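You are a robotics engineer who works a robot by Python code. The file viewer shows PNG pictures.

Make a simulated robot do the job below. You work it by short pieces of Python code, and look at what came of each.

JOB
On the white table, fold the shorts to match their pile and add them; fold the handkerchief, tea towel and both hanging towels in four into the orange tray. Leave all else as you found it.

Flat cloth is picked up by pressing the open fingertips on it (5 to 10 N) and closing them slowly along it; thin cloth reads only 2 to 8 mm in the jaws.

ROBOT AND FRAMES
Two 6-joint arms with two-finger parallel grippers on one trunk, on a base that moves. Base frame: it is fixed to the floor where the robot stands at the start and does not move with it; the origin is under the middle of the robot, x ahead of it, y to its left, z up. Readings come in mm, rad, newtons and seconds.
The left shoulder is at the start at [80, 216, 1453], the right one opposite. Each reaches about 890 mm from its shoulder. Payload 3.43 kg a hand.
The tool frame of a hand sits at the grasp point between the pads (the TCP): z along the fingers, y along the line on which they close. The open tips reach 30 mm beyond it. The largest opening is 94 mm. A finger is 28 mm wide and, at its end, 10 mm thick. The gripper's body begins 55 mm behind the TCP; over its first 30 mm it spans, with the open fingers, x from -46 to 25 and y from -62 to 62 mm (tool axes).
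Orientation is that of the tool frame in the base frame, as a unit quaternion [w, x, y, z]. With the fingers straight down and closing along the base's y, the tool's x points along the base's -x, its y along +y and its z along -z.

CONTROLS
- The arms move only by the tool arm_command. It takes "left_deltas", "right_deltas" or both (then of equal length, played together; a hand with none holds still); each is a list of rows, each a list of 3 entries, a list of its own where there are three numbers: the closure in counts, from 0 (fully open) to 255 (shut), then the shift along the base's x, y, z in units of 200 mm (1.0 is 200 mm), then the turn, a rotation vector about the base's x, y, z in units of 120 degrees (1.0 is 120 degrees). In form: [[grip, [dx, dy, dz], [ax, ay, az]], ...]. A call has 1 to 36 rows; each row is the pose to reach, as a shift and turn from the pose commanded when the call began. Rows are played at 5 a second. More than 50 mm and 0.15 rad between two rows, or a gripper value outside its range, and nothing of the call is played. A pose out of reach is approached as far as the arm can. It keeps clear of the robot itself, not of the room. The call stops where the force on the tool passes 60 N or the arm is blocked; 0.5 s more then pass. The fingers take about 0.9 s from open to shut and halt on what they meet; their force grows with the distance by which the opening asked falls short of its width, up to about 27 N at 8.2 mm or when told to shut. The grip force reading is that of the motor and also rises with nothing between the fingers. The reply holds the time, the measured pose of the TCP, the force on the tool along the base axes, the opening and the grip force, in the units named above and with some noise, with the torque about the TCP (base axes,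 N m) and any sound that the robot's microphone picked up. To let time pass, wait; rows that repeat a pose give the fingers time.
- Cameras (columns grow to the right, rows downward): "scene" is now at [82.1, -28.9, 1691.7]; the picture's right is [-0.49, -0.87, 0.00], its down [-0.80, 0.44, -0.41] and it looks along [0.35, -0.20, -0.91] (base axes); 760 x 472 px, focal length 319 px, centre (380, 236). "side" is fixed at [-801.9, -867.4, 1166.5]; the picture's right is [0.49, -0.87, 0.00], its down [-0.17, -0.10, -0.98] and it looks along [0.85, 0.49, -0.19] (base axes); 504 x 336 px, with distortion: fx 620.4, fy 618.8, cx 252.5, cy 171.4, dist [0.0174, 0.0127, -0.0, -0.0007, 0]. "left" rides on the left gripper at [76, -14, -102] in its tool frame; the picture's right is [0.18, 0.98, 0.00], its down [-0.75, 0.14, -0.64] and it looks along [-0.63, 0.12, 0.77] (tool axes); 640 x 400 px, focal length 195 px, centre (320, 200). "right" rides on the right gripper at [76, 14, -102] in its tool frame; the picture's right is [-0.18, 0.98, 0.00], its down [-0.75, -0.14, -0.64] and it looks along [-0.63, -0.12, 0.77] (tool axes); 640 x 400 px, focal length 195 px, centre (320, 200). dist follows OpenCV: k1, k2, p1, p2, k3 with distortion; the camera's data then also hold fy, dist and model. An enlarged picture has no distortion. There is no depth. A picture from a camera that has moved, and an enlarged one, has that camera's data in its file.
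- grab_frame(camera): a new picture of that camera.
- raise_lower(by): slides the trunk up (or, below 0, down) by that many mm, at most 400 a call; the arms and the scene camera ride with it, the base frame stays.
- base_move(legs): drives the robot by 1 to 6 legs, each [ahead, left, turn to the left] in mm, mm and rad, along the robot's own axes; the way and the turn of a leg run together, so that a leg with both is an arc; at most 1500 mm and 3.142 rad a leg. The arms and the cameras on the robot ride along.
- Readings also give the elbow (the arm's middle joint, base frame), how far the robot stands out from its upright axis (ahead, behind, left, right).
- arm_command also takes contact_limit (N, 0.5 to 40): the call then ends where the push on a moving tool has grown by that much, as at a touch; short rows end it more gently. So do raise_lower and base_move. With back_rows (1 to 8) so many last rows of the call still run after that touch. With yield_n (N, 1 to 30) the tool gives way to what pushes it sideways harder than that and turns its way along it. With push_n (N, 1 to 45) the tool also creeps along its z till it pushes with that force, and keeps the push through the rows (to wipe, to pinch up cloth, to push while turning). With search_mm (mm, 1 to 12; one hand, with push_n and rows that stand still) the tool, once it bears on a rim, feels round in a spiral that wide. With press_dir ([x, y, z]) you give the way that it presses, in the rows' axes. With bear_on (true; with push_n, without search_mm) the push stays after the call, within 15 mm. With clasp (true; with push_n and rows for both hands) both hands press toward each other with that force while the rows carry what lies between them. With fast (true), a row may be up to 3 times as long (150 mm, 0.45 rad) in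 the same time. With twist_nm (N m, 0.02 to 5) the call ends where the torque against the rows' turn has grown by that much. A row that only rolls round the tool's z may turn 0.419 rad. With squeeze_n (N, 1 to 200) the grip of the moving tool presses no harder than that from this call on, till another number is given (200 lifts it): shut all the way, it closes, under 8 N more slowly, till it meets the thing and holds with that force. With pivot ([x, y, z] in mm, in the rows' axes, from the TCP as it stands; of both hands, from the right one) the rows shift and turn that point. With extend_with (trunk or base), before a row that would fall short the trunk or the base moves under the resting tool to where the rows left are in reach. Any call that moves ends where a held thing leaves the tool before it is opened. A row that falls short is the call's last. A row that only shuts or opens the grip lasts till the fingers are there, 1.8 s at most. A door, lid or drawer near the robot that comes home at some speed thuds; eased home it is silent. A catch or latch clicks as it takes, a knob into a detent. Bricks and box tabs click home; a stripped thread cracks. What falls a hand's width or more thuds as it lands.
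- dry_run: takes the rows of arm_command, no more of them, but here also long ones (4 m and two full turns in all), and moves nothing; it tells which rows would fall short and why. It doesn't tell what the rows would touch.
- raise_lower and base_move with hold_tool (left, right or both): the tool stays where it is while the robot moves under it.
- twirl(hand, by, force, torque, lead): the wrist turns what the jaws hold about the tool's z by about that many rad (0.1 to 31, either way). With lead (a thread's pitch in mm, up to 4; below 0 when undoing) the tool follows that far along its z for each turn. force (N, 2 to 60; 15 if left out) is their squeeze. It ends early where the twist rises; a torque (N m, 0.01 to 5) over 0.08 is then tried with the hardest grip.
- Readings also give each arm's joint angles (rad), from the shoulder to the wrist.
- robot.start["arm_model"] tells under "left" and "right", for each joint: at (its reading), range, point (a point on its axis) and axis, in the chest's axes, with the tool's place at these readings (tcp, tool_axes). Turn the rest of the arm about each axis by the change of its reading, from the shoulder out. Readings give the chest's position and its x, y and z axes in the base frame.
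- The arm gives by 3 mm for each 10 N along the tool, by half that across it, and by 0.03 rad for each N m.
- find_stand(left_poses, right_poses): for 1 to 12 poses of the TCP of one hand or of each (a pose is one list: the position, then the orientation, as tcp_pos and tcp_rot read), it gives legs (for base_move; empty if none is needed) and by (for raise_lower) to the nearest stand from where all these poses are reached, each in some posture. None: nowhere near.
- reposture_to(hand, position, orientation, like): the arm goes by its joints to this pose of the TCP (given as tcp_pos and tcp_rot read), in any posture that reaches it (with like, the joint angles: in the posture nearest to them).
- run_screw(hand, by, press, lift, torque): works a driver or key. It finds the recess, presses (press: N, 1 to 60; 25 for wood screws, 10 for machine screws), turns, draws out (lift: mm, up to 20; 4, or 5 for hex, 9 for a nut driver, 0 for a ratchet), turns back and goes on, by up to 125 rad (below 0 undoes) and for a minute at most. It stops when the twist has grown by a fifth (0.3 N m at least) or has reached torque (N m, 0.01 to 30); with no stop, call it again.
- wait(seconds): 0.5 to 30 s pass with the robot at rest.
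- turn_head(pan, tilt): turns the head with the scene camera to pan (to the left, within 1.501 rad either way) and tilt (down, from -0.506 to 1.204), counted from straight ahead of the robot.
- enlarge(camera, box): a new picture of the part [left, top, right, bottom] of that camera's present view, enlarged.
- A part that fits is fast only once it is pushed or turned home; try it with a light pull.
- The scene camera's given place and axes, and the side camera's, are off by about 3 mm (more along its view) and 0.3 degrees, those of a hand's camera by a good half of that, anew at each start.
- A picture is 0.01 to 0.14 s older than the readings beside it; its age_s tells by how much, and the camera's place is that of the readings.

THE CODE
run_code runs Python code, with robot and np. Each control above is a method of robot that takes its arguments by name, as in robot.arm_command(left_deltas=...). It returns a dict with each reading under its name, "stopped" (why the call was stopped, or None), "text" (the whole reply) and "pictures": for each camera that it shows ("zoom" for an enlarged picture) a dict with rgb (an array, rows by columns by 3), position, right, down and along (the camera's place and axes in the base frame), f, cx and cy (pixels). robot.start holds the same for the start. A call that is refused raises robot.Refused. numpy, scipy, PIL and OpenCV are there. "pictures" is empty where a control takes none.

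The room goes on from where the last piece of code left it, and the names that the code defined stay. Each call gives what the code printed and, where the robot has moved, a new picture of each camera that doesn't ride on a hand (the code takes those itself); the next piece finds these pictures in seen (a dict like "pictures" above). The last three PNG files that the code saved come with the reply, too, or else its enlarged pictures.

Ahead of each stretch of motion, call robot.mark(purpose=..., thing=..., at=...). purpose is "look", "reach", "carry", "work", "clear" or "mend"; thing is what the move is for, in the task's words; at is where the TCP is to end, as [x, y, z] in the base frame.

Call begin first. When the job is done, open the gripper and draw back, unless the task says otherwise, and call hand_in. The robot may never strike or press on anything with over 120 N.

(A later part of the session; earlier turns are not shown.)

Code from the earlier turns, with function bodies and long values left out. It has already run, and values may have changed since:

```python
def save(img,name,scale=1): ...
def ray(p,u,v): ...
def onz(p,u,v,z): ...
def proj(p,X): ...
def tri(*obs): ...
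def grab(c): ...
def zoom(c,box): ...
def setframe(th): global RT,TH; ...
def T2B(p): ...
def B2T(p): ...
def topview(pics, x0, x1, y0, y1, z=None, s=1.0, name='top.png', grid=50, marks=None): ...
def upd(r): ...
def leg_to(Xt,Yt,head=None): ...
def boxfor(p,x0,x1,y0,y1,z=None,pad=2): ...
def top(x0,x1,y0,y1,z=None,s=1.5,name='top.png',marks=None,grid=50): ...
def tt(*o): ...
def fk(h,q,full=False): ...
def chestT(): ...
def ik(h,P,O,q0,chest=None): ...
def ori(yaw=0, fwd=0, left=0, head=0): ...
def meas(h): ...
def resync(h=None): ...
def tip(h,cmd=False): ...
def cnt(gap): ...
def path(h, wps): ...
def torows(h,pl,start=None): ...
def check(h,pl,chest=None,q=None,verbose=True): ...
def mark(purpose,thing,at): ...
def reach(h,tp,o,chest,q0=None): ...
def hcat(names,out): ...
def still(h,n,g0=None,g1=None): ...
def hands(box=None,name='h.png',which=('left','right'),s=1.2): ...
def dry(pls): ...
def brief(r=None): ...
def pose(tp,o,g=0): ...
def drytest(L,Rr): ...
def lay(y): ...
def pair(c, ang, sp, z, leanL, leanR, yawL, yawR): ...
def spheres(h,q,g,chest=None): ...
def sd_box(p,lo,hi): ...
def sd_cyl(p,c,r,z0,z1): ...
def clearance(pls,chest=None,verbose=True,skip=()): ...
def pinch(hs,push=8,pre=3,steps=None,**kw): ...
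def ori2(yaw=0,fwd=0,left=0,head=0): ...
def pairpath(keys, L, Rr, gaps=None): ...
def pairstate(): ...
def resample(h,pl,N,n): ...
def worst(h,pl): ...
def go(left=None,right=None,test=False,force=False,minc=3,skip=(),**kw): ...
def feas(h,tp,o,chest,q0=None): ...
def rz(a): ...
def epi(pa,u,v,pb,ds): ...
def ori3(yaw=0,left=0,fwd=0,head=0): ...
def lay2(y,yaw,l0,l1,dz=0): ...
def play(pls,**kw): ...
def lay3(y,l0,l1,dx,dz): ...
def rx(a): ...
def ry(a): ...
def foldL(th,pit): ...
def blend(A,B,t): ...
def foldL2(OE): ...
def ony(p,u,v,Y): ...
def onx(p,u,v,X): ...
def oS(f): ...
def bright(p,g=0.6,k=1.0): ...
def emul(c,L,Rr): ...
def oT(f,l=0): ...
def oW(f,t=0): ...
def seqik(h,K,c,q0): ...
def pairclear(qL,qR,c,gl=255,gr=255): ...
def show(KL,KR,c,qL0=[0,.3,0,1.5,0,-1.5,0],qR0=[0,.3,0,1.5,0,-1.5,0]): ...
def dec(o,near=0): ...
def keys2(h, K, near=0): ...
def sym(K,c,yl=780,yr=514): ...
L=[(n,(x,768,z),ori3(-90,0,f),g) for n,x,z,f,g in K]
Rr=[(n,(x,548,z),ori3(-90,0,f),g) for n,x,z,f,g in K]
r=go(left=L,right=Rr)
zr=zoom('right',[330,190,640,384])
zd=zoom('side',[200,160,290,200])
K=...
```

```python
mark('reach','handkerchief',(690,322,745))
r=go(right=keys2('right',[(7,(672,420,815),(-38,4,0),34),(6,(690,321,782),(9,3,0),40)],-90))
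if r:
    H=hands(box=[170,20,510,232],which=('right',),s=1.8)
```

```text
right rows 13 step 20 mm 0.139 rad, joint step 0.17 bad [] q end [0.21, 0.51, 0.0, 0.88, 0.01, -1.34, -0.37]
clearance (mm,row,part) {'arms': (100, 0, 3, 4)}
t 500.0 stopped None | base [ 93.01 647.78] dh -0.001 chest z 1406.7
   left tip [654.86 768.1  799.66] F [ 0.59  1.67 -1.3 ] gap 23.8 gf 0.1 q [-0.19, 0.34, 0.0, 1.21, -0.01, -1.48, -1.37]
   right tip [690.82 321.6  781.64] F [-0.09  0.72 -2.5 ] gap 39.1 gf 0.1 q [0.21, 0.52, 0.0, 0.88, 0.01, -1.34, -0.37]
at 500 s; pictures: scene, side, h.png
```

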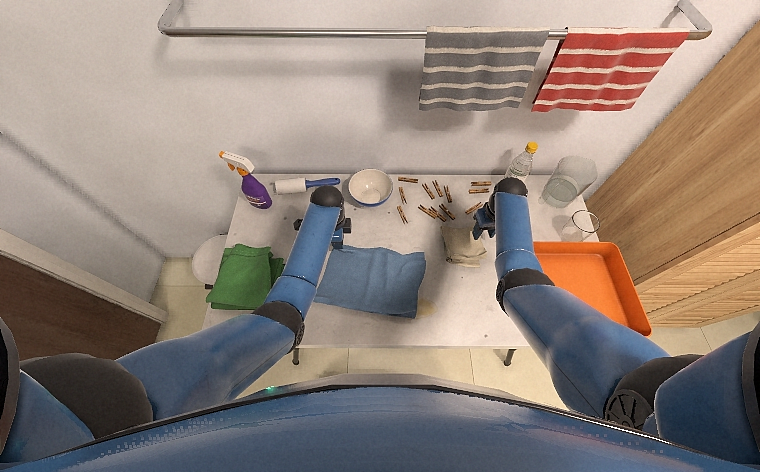

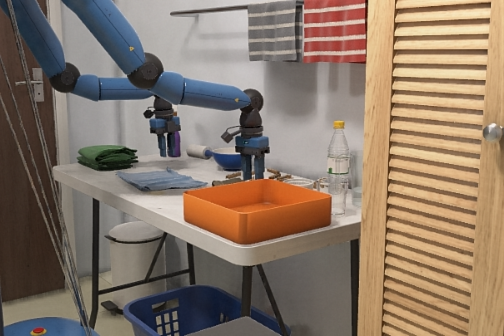

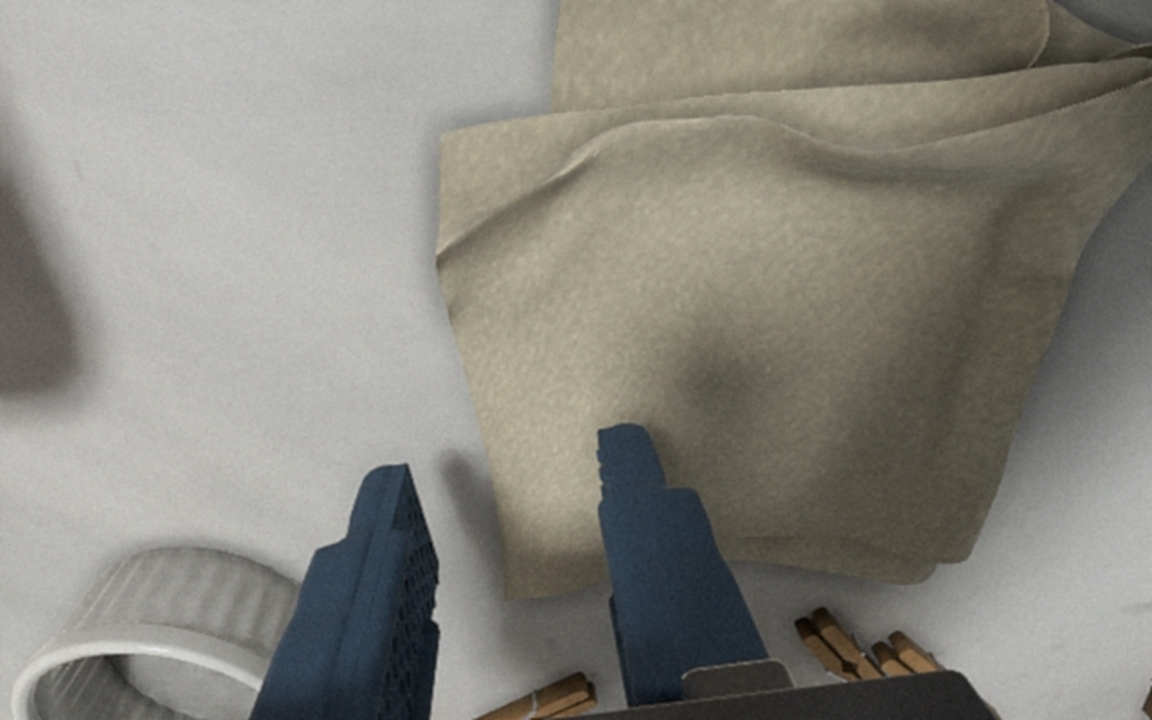

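```python
p=H['right']
for n,(u,v) in dict(near2=(441,135),near1=(436,262),mid=(478,420),far=(505,600),low_a=(560,0),low_b=(553,110),spinefar=(970,558),low_far=(930,580),lowfar2=(745,562)).items():
    print(n,B2T(onz(p,u/1.8,v/1.8,744)))
```

```text
near2 [627.29 310.65 744.  ]
near1 [651.14 307.15 744.  ]
mid [690.56 314.46 744.  ]
far [756.27 319.64 744.  ]
low_a [607.57 334.65 744.  ]
low_b [623.85 333.63 744.  ]
spinefar [743.13 469.42 744.  ]
low_far [752.07 460.29 744.  ]
lowfar2 [742.41 397.43 744.  ]
at 500 s; pictures: none, as the robot has not moved
```

```python
r=go(right=[(4,(690,322,746),None,None)])
r=pinch(['right'],push=7,press_dir=[0,0,-1])
a=tip('right')
mark('carry','handkerchief',(445,88,765))
r=go(right=[(4,a+[-4,14,58],None,None)])
H=hands(box=[170,20,510,232],which=('right',),s=1.6)
zd=zoom('side',[200,140,290,200]); save(bright(zd,.9),'d.png',2)
zl=zoom('left',[330,150,520,270]); save(zl,'l.png',1.5)
```

```text
right rows 4 step 9 mm 0.000 rad, joint step 0.07 bad [] q end [0.21, 0.58, 0.0, 0.65, 0.01, -1.17, -0.37]
clearance (mm,row,part) {'arms': (312, 0, 0, 0)}
t 501.3 stopped None | base [ 93.01 647.78] dh -0.001 chest z 1406.8
   left tip [654.65 768.33 799.76] F [ 0.46  1.72 -1.2 ] gap 23.8 gf 0.1 q [-0.19, 0.34, 0.0, 1.21, -0.01, -1.48, -1.37]
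   right tip [689.9  321.97 746.64] F [ 0.08 -0.95  0.9 ] gap 39.1 gf 0.0 q [0.21, 0.58, 0.0, 0.65, 0.01, -1.18, -0.37]
t 504.1 stopped None | base [ 93.01 647.78] dh -0.001 chest z 1406.8
   left tip [654.25 768.49 800.06] F [ 0.5   1.63 -1.3 ] gap 23.8 gf 0.1 q [-0.19, 0.34, 0.0, 1.21, -0.01, -1.48, -1.37]
   right tip [690.63 321.5  742.54] F [ 0.2  -0.46  7.1 ] gap 1.9 gf 26.8 q [0.21, 0.6, 0.0, 0.59, 0.01, -1.14, -0.37]
right rows 4 step 15 mm 0.000 rad, joint step 0.14 bad [] q end [0.19, 0.47, 0.0, 1.01, 0.01, -1.43, -0.34]
clearance (mm,row,part) {'arms': (309, 3, 0, 0)}
t 505.3 stopped None | base [ 93.01 647.78] dh -0.001 chest z 1406.7
   left tip [654.78 768.28 799.86] F [ 0.39  0.6  -1.1 ] gap 23.8 gf 0.1 q [-0.19, 0.34, 0.0, 1.21, -0.01, -1.49, -1.37]
   right tip [684.98 336.22 797.24] F [-0.55 -1.   -2.5 ] gap 1.9 gf 27.1 q [0.18, 0.46, 0.0, 1.01, 0.01, -1.42, -0.34]
at 505 s; pictures: scene, side, h.png, d.png, l.png
```

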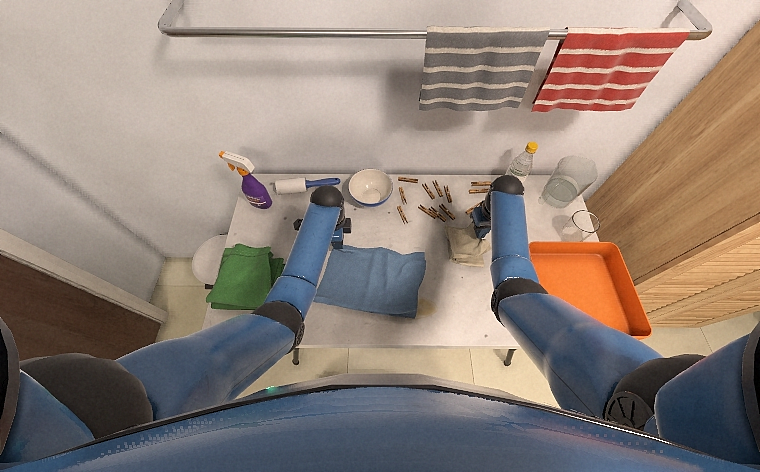

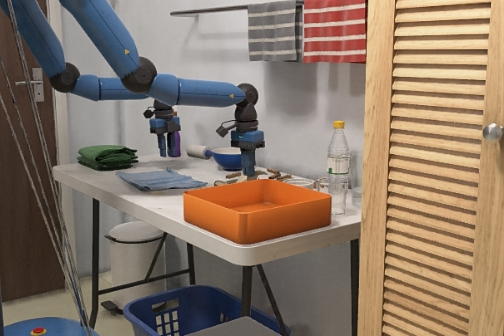

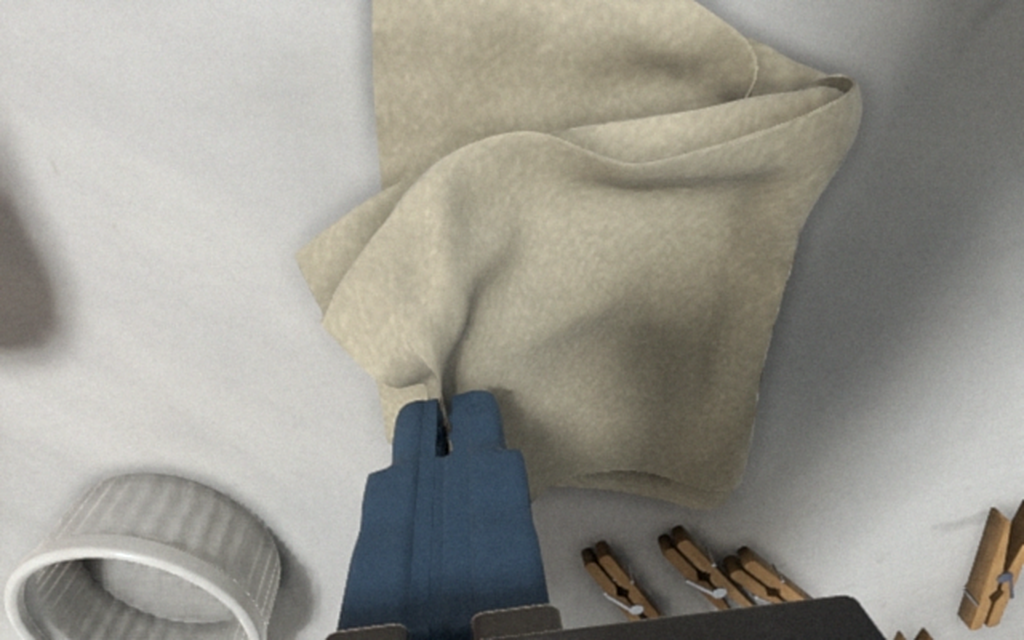

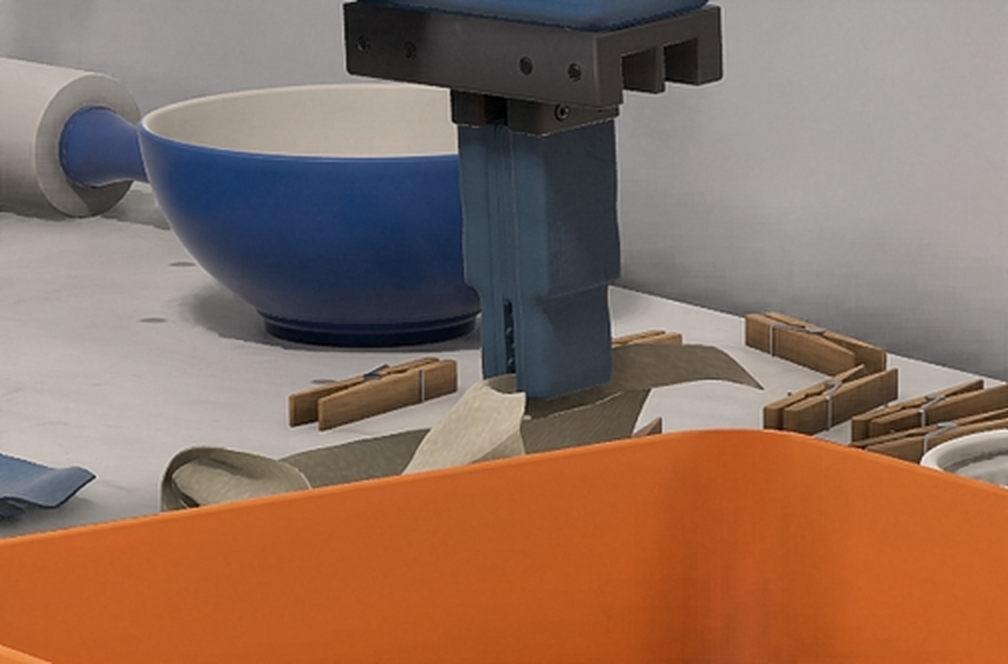

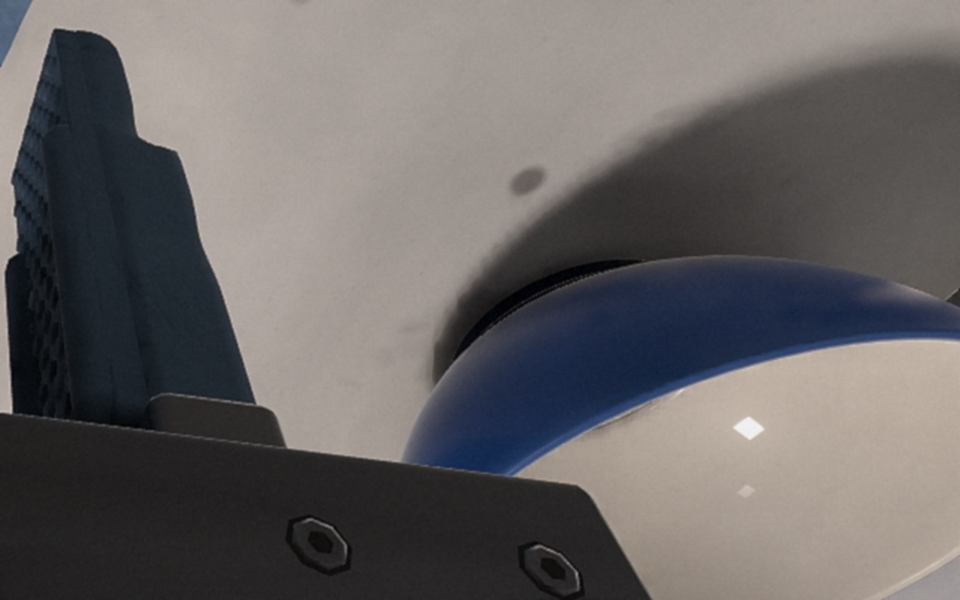

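```python
p=H['right']
zs=zoom('scene',[440,215,505,275]); save(bright(zs,.8),'s.png',1.6)
print([B2T(onz(p,297/1.6,258/1.6,z)) for z in (744,760,775)])
print([B2T(onz(p,325/1.6,320/1.6,z)) for z in (744,760,775)])
zr=zoom('right',[270,110,360,185]); save(bright(zr,.8),'r.png',1.6)
zd=zoom('side',[228,165,278,192]); save(bright(zd,.7),'d.png',2)
```

```text
[array([655.58, 292.55, 744.  ]), array([650.8 , 296.68, 760.  ]), array([646.32, 300.54, 775.  ])]
[array([674.  , 297.46, 744.  ]), array([667.6 , 301.15, 760.  ]), array([661.6 , 304.61, 775.  ])]
at 505 s; pictures: s.png, r.png, d.png
```

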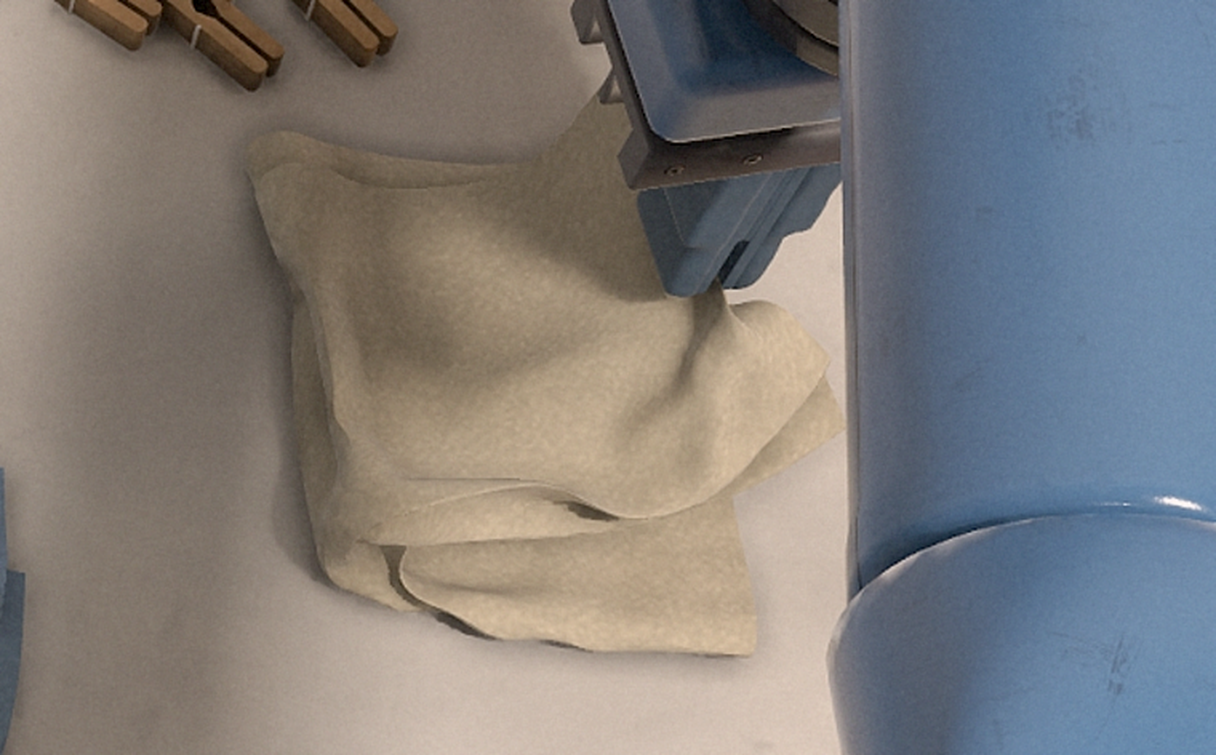

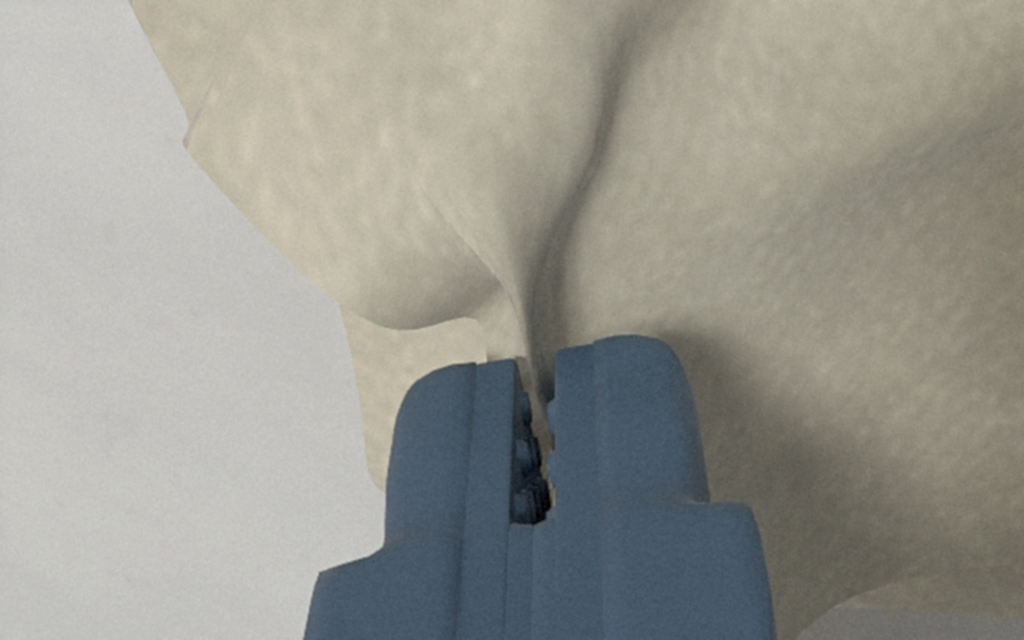

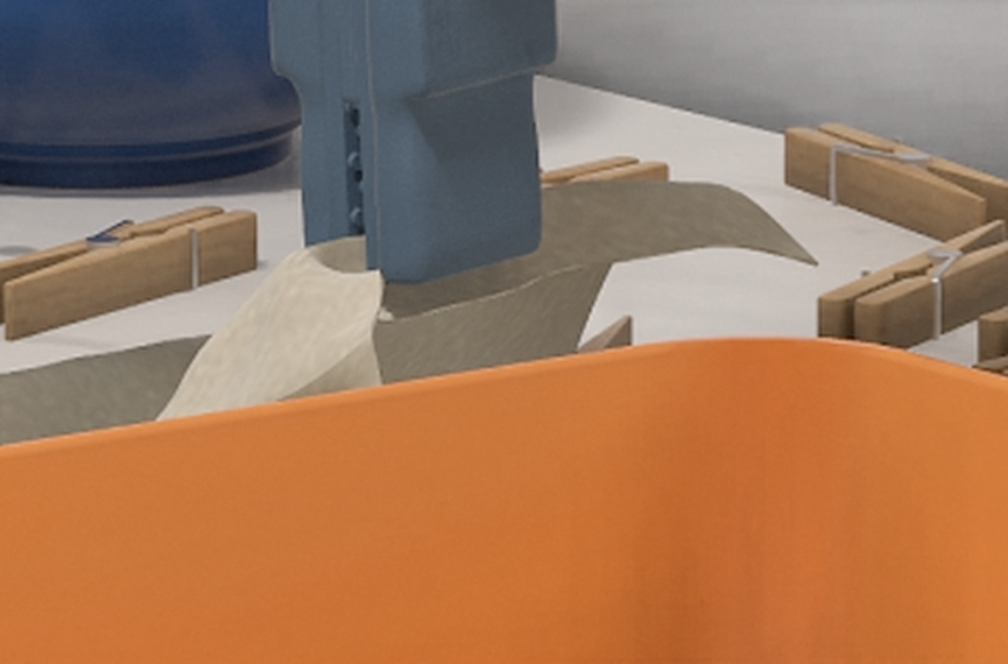

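```python
for n,(u,v,z) in dict(lowcorner=(755,655,743),lowedge=(735,500,743),lownear=(490,640,745),spine_near=(335,585,750),spine_far_low=(270,135,748),spine_far_top=(258,178,752),lowfar=(520,165,745)).items():
    print(n,B2T(onz(zs,u/1.6,v/1.6,z)))
print('c2',tt((zs,843/1.6,430/1.6),(p,297/1.6,258/1.6)))
print('c1',tt((zs,826/1.6,360/1.6),(p,325/1.6,320/1.6)))
```

```text
lowcorner [597.71 321.5  743.  ]
lowedge [640.31 319.55 743.  ]
lownear [601.01 386.93 745.  ]
spine_near [613.69 424.71 750.  ]
spine_far_low [745.38 426.69 748.  ]
spine_far_top [729.77 432.17 752.  ]
lowfar [737.79 361.04 745.  ]
c2 (array([649.45, 297.39, 763.93]), [0.3, 0.3])
c1 (array([656.16, 307.53, 788.19]), [0.2, 0.2])
at 505 s; pictures: none, as the robot has not moved
```

```python
mark('mend','handkerchief',(662,331,754))
r=go(right=keys2('right',[(4,(660,338,790),(-2,3,4),None),(4,(662,331,756),(-3,3,16),None)],0))
H=hands(box=[170,0,510,212],which=('right',),s=1.6)
zs=zoom('scene',[435,215,505,280]); save(bright(zs,.8),'s.png',1.6)
```

```text
right rows 8 step 13 mm 0.067 rad, joint step 0.14 bad [] q end [0.33, 0.51, 0.0, 0.77, 0.29, -1.33, -0.35]
clearance (mm,row,part) {'arms': (308, 0, 0, 0)}
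t 507.3 stopped None | base [ 93.01 647.78] dh -0.001 chest z 1406.7
   left tip [654.9  768.01 799.66] F [ 0.37  0.16 -0.5 ] gap 23.8 gf 0.1 q [-0.19, 0.34, 0.0, 1.21, -0.01, -1.48, -1.37]
   right tip [663.09 330.2  755.82] F [-1.68 -1.16 -0.8 ] gap 1.9 gf 26.3 q [0.33, 0.52, 0.0, 0.75, 0.29, -1.33, -0.36]
at 507 s; pictures: scene, side, h.png, s.png
```

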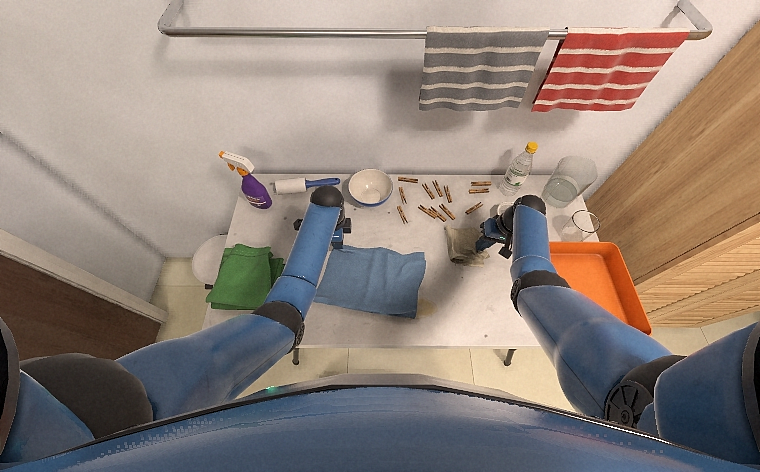

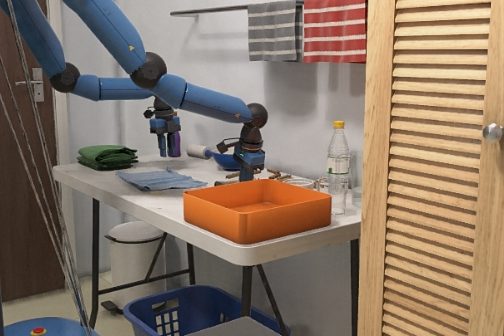

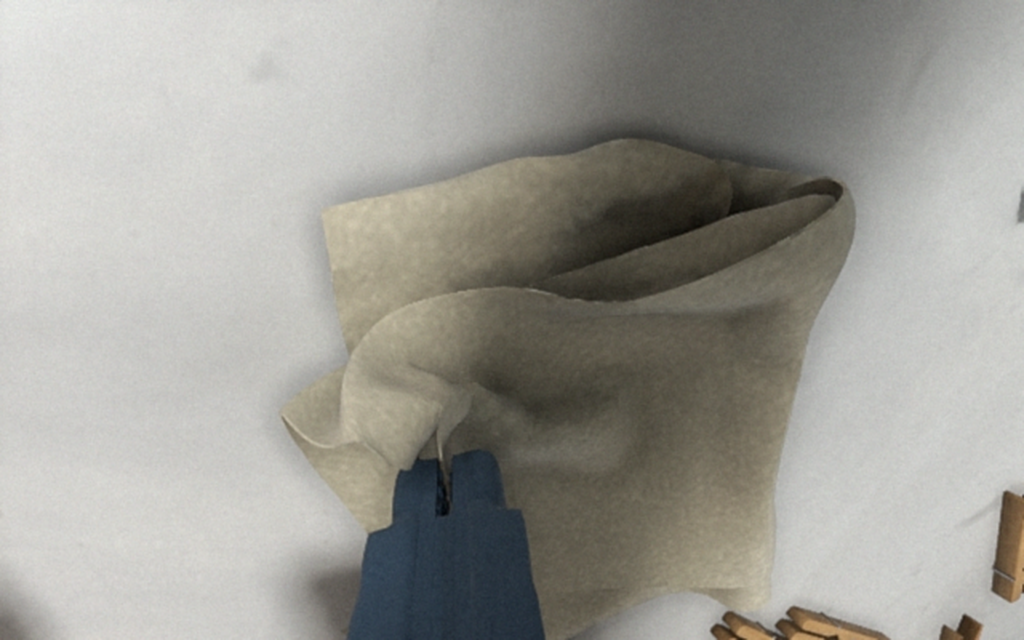

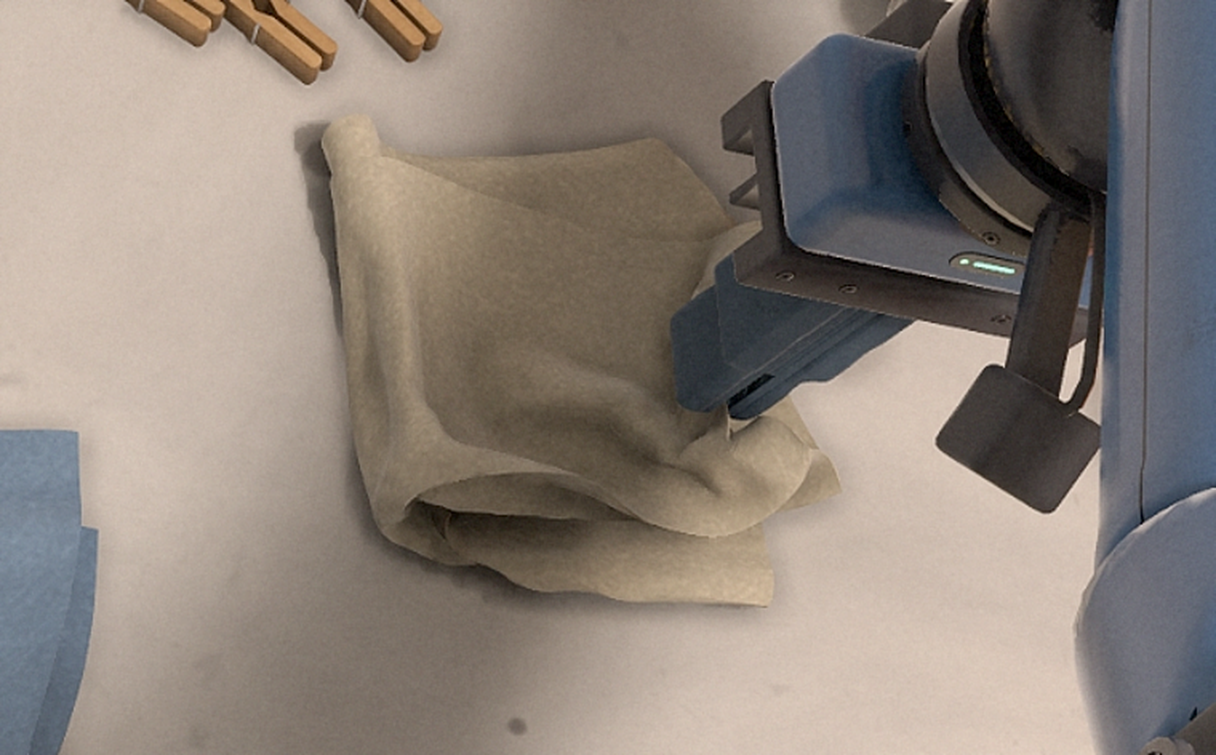

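```python
import time; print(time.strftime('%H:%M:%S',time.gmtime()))
mark('clear','handkerchief',(655,290,830))
r=go(right=keys2('right',[(2,(661,327,756),(-3,3,14),14),(3,(655,300,757),(-3,3,4),16),(4,(665,305,830),(-3,4,0),30)],0))
H=hands(box=[200,0,540,212],which=('right',),s=1.6)
zs=zoom('scene',[435,215,505,280]); save(bright(zs,.8),'s.png',1.6)
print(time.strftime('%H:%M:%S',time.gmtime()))
```

```text
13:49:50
right rows 9 step 28 mm 0.072 rad, joint step 0.10 bad [] q end [0.26, 0.39, 0.0, 1.23, 0.02, -1.55, -0.21]
clearance (mm,row,part) {'arms': (311, 8, 0, 0)}
t 509.5 stopped None | base [ 93.01 647.78] dh -0.001 chest z 1406.7
   left tip [654.65 768.33 799.86] F [ 0.87  0.26 -0.6 ] gap 23.8 gf 0.0 q [-0.19, 0.34, 0.0, 1.21, -0.01, -1.48, -1.37]
   right tip [664.67 305.56 830.88] F [ 0.24 -1.31 -4.  ] gap 29.5 gf 0.0 q [0.26, 0.39, 0.0, 1.24, 0.02, -1.56, -0.2]
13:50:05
at 509 s; pictures: scene, side, h.png, s.png
```

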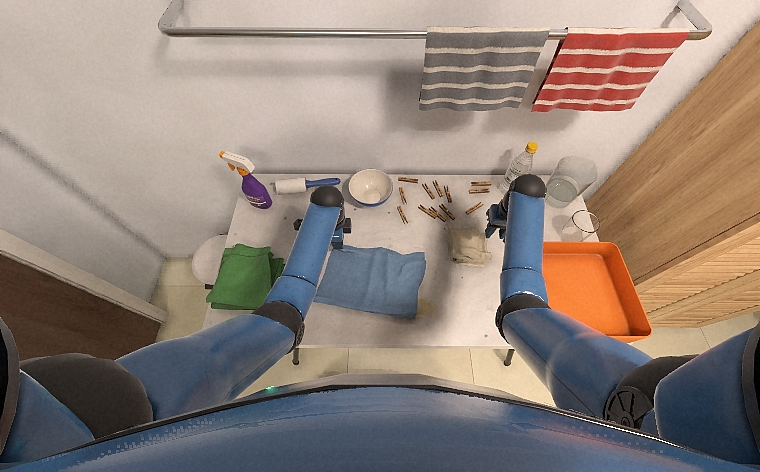

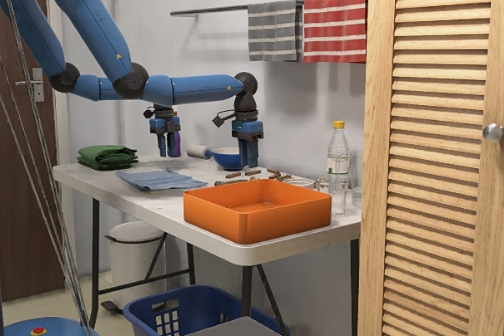

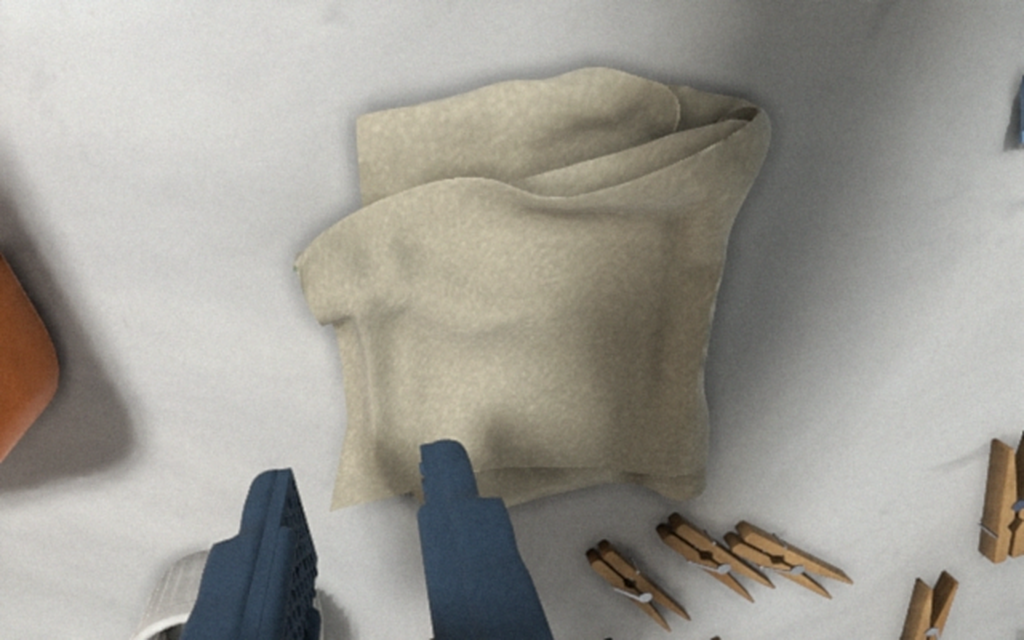

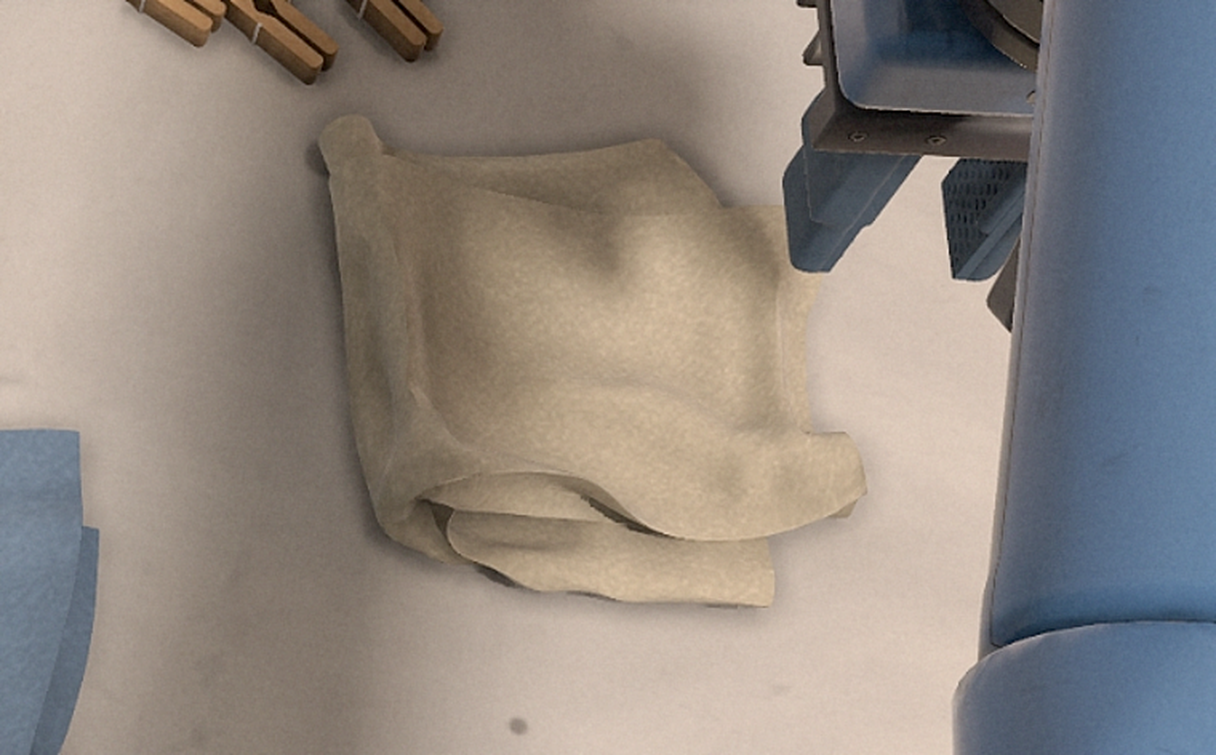

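```python
print([B2T(onz(zs,u/1.6,v/1.6,z)) for u,v,z in ((345,350,750),(865,490,744),(772,603,743),(660,140,745),(385,530,750))])
mark('reach','handkerchief',(670,411,745))
r=go(right=keys2('right',[(4,(668,395,810),(-1,3,-3),46),(4,(670,411,750),(-1,3,-4),50)],0))
H0=hands(box=[170,20,510,232],which=('right',),s=1.2,name='h0.png')
r=pinch(['right'],push=8,press_dir=[0,0,-1])
a=tip('right')
mark('carry','handkerchief',(455,80,765))
r=go(right=[(4,a+[-2,-12,50],None,None)])
H=hands(box=[170,20,510,232],which=('right',),s=1.2,name='h1.png'); hcat(['h0.png','h1.png'],'h.png')
zd=zoom('side',[195,140,285,200]); save(bright(zd,.8),'d.png',2)
```

```text
[array([671.28, 429.32, 750.  ]), array([631.09, 291.26, 744.  ]), array([598.12, 321.65, 743.  ]), array([741.79, 330.71, 745.  ]), array([616.58, 424.44, 750.  ])]
right rows 8 step 31 mm 0.025 rad, joint step 0.10 bad [] q end [0.01, 0.42, 0.0, 0.92, -0.07, -1.29, 0.03]
clearance (mm,row,part) {'arms': (245, 7, 3, 3)}
t 511.5 stopped None | base [ 93.01 647.78] dh -0.001 chest z 1406.8
   left tip [654.87 768.32 799.66] F [ 1.06 -0.2  -0.4 ] gap 23.8 gf 0.1 q [-0.19, 0.34, 0.0, 1.21, -0.01, -1.48, -1.37]
   right tip [670.86 411.55 749.22] F [-0.24 -0.21 -0.1 ] gap 49.7 gf 0.1 q [0.0, 0.43, 0.0, 0.9, -0.08, -1.29, 0.03]
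t 522.8 stopped None | base [ 93.01 647.78] dh -0.001 chest z 1406.8
   left tip [654.12 768.54 800.16] F [ 1.89 -0.6   1.  ] gap 23.8 gf 0.0 q [-0.19, 0.34, 0.0, 1.21, -0.01, -1.48, -1.37]
   right tip [671.1  411.64 741.92] F [ 1.56 -0.09  7.8 ] gap 6.7 gf 4.3 q [0.0, 0.45, 0.0, 0.85, -0.08, -1.25, 0.04]
right rows 4 step 13 mm 0.000 rad, joint step 0.08 bad [] q end [0.03, 0.38, 0.0, 1.12, -0.07, -1.45, -0.01]
clearance (mm,row,part) {'arms': (246, 0, 3, 3)}
t 524.0 stopped None | base [ 93.01 647.78] dh -0.001 chest z 1406.7
   left tip [654.82 768.19 799.86] F [ 1.04 -0.64  1.5 ] gap 23.8 gf 0.0 q [-0.19, 0.34, 0.0, 1.21, -0.01, -1.49, -1.37]
   right tip [667.68 399.22 787.21] F [ 1.25  0.64 -1.4 ] gap 6.2 gf 3.7 q [0.03, 0.38, 0.0, 1.11, -0.07, -1.44, -0.01]
at 524 s; pictures: scene, side, h.png, d.png
```

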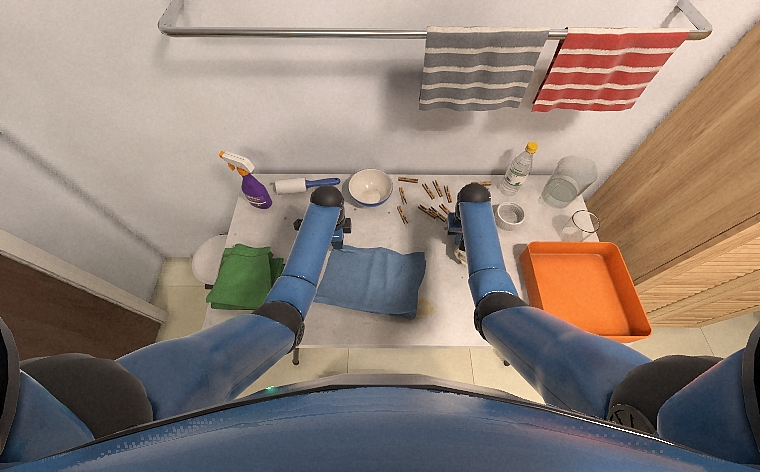

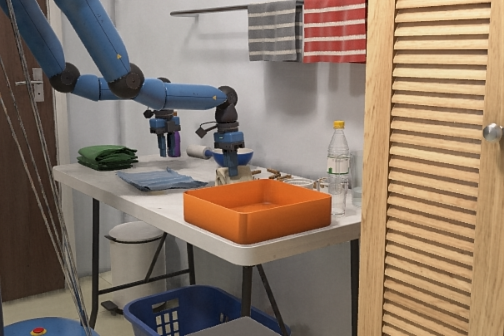

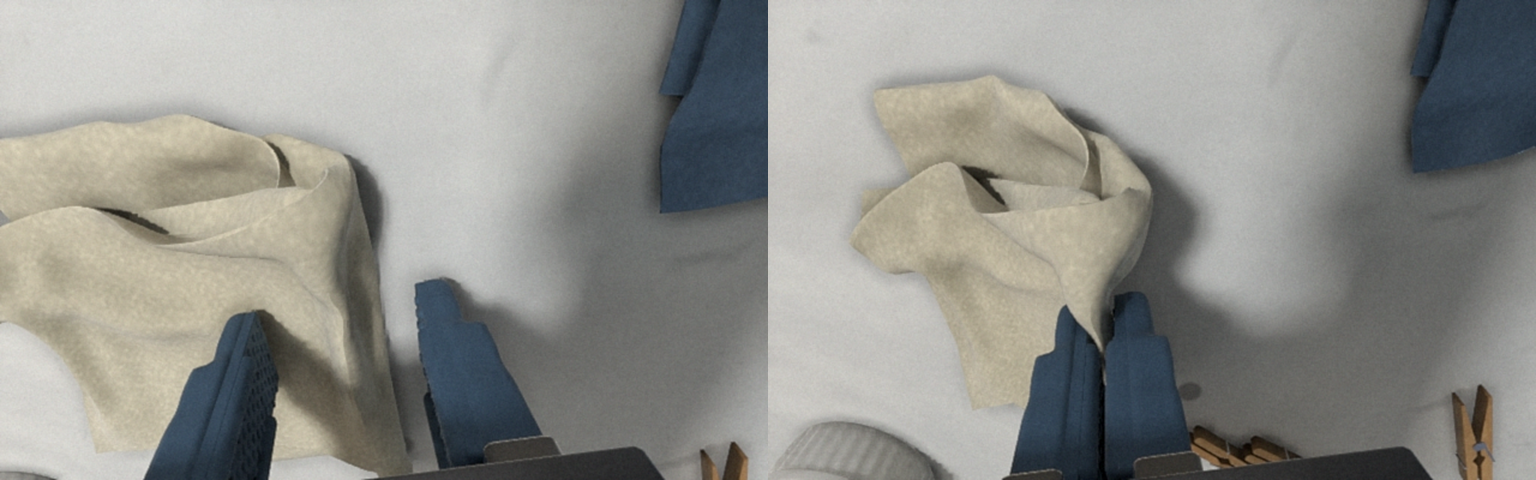

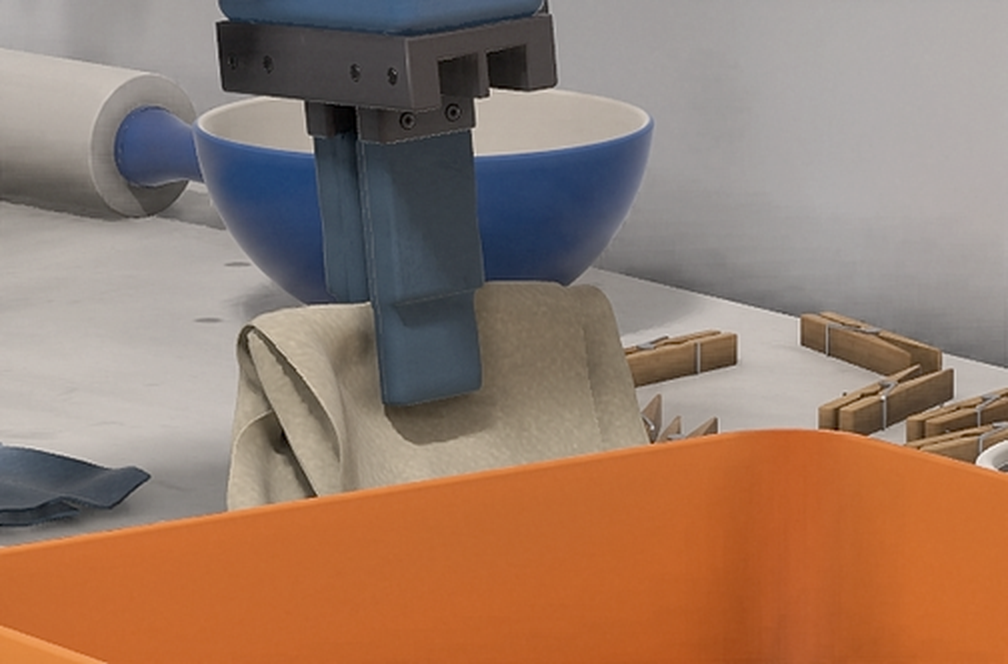

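```python
r=go(right=keys2('right',[(5,(655,375,900),(0,6,-4),None),(4,(590,270,955),(0,8,-8),None),(6,(458,30,950),(0,3,-12),None)],0))
if r:
    zd=zoom('side',[215,90,335,200]); save(bright(zd,.8),'d.png',2)
    H=hands(box=[200,30,440,200],which=('right',),s=1.5)
```

```text
right rows 17 step 47 mm 0.024 rad, joint step 0.11 bad [] q end [0.91, 0.3, 0.0, 1.73, -0.09, -1.83, -0.95]
clearance (mm,row,part) {'arms': (255, 0, 3, 3)}
t 528.1 stopped None | base [ 93.01 647.78] dh -0.001 chest z 1406.8
   left tip [654.7  768.46 799.76] F [ 0.42 -0.47  1.2 ] gap 23.8 gf 0.1 q [-0.19, 0.34, 0.0, 1.21, -0.01, -1.48, -1.37]
   right tip [457.86  29.89 949.91] F [ 0.39 -2.44  0.3 ] gap 6.2 gf 2.4 q [0.91, 0.3, 0.0, 1.73, -0.09, -1.83, -0.96]
at 529 s; pictures: scene, side, d.png, h.png
```

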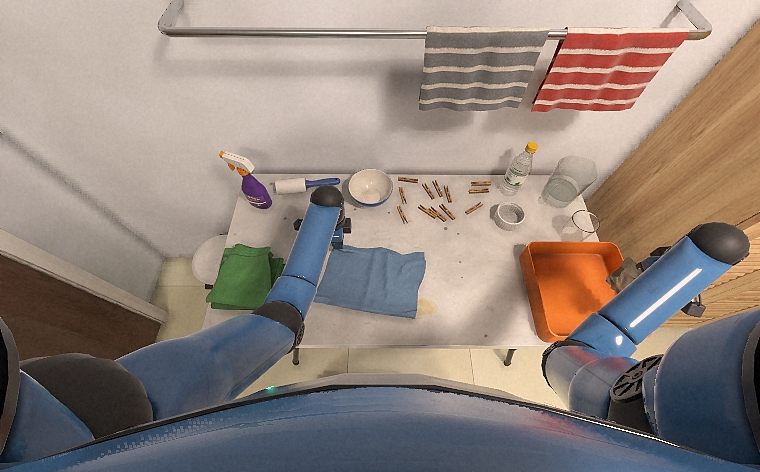

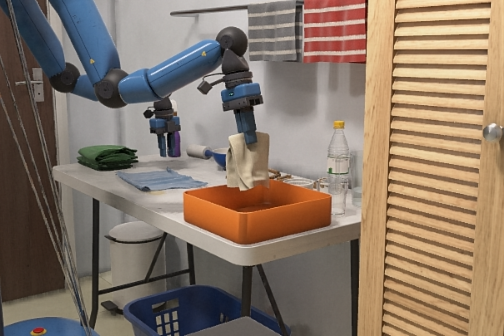

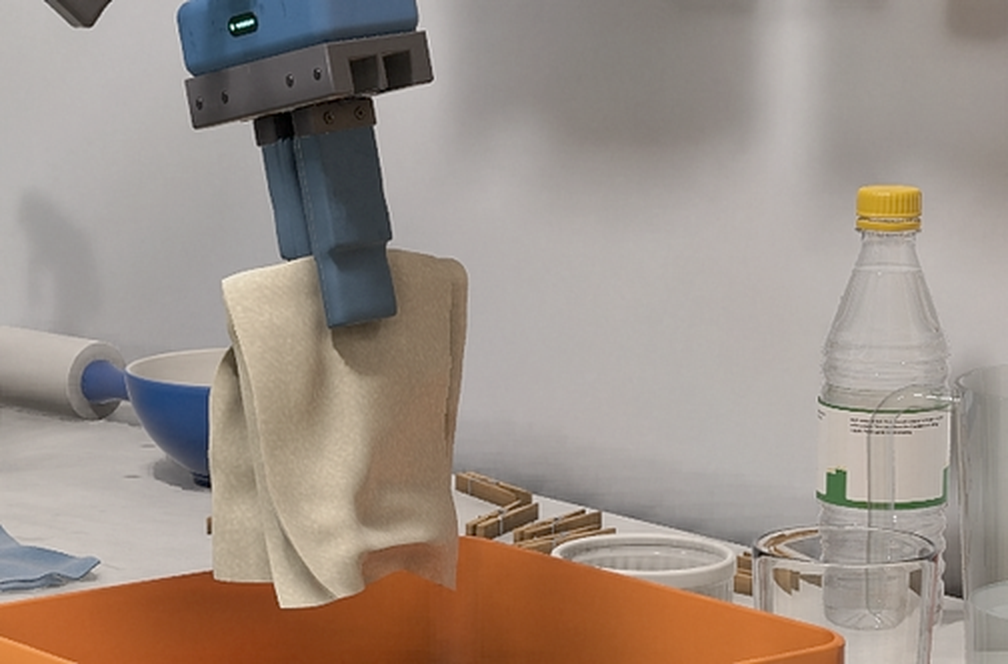

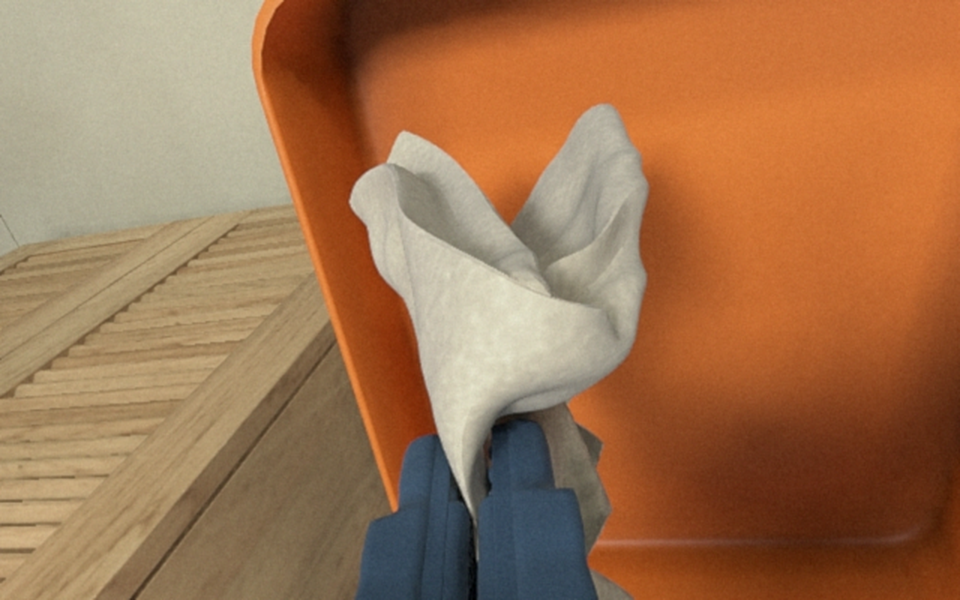

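```python
r=go(right=keys2('right',[(4,(457,2,875),(0,2,-10),None),(2,(457,18,842),(0,1,-12),None),(4,(457,72,828),(0,0,-18),None),(3,(457,100,795),(0,0,-24),None),(3,(457,112,770),(0,0,-27),None)],0))
if r:
    H=hands(box=[140,20,460,220],which=('right',),s=1.6)
    zs=zoom('scene',[520,235,660,350]); save(zs,'s.png',1.4)
```

```text
right rows 16 step 24 mm 0.039 rad, joint step 0.10 bad [] q end [0.64, 0.01, 0.0, 1.47, -0.4, -1.21, -0.55]
clearance (mm,row,part) {'arms': (307, 15, 0, 0), 'r:tray': (6, 15, 3)}
t 534.9 stopped None | base [ 93.01 647.78] dh -0.001 chest z 1406.8
   left tip [654.69 768.24 799.76] F [ 0.28 -1.41  0.8 ] gap 23.8 gf 0.0 q [-0.19, 0.34, 0.0, 1.21, -0.01, -1.48, -1.37]
   right tip [457.64 111.95 770.12] F [-1.93 -0.07  0.4 ] gap 6.2 gf 2.2 q [0.64, 0.01, 0.0, 1.47, -0.4, -1.22, -0.55]
at 536 s; pictures: scene, side, h.png, s.png
```

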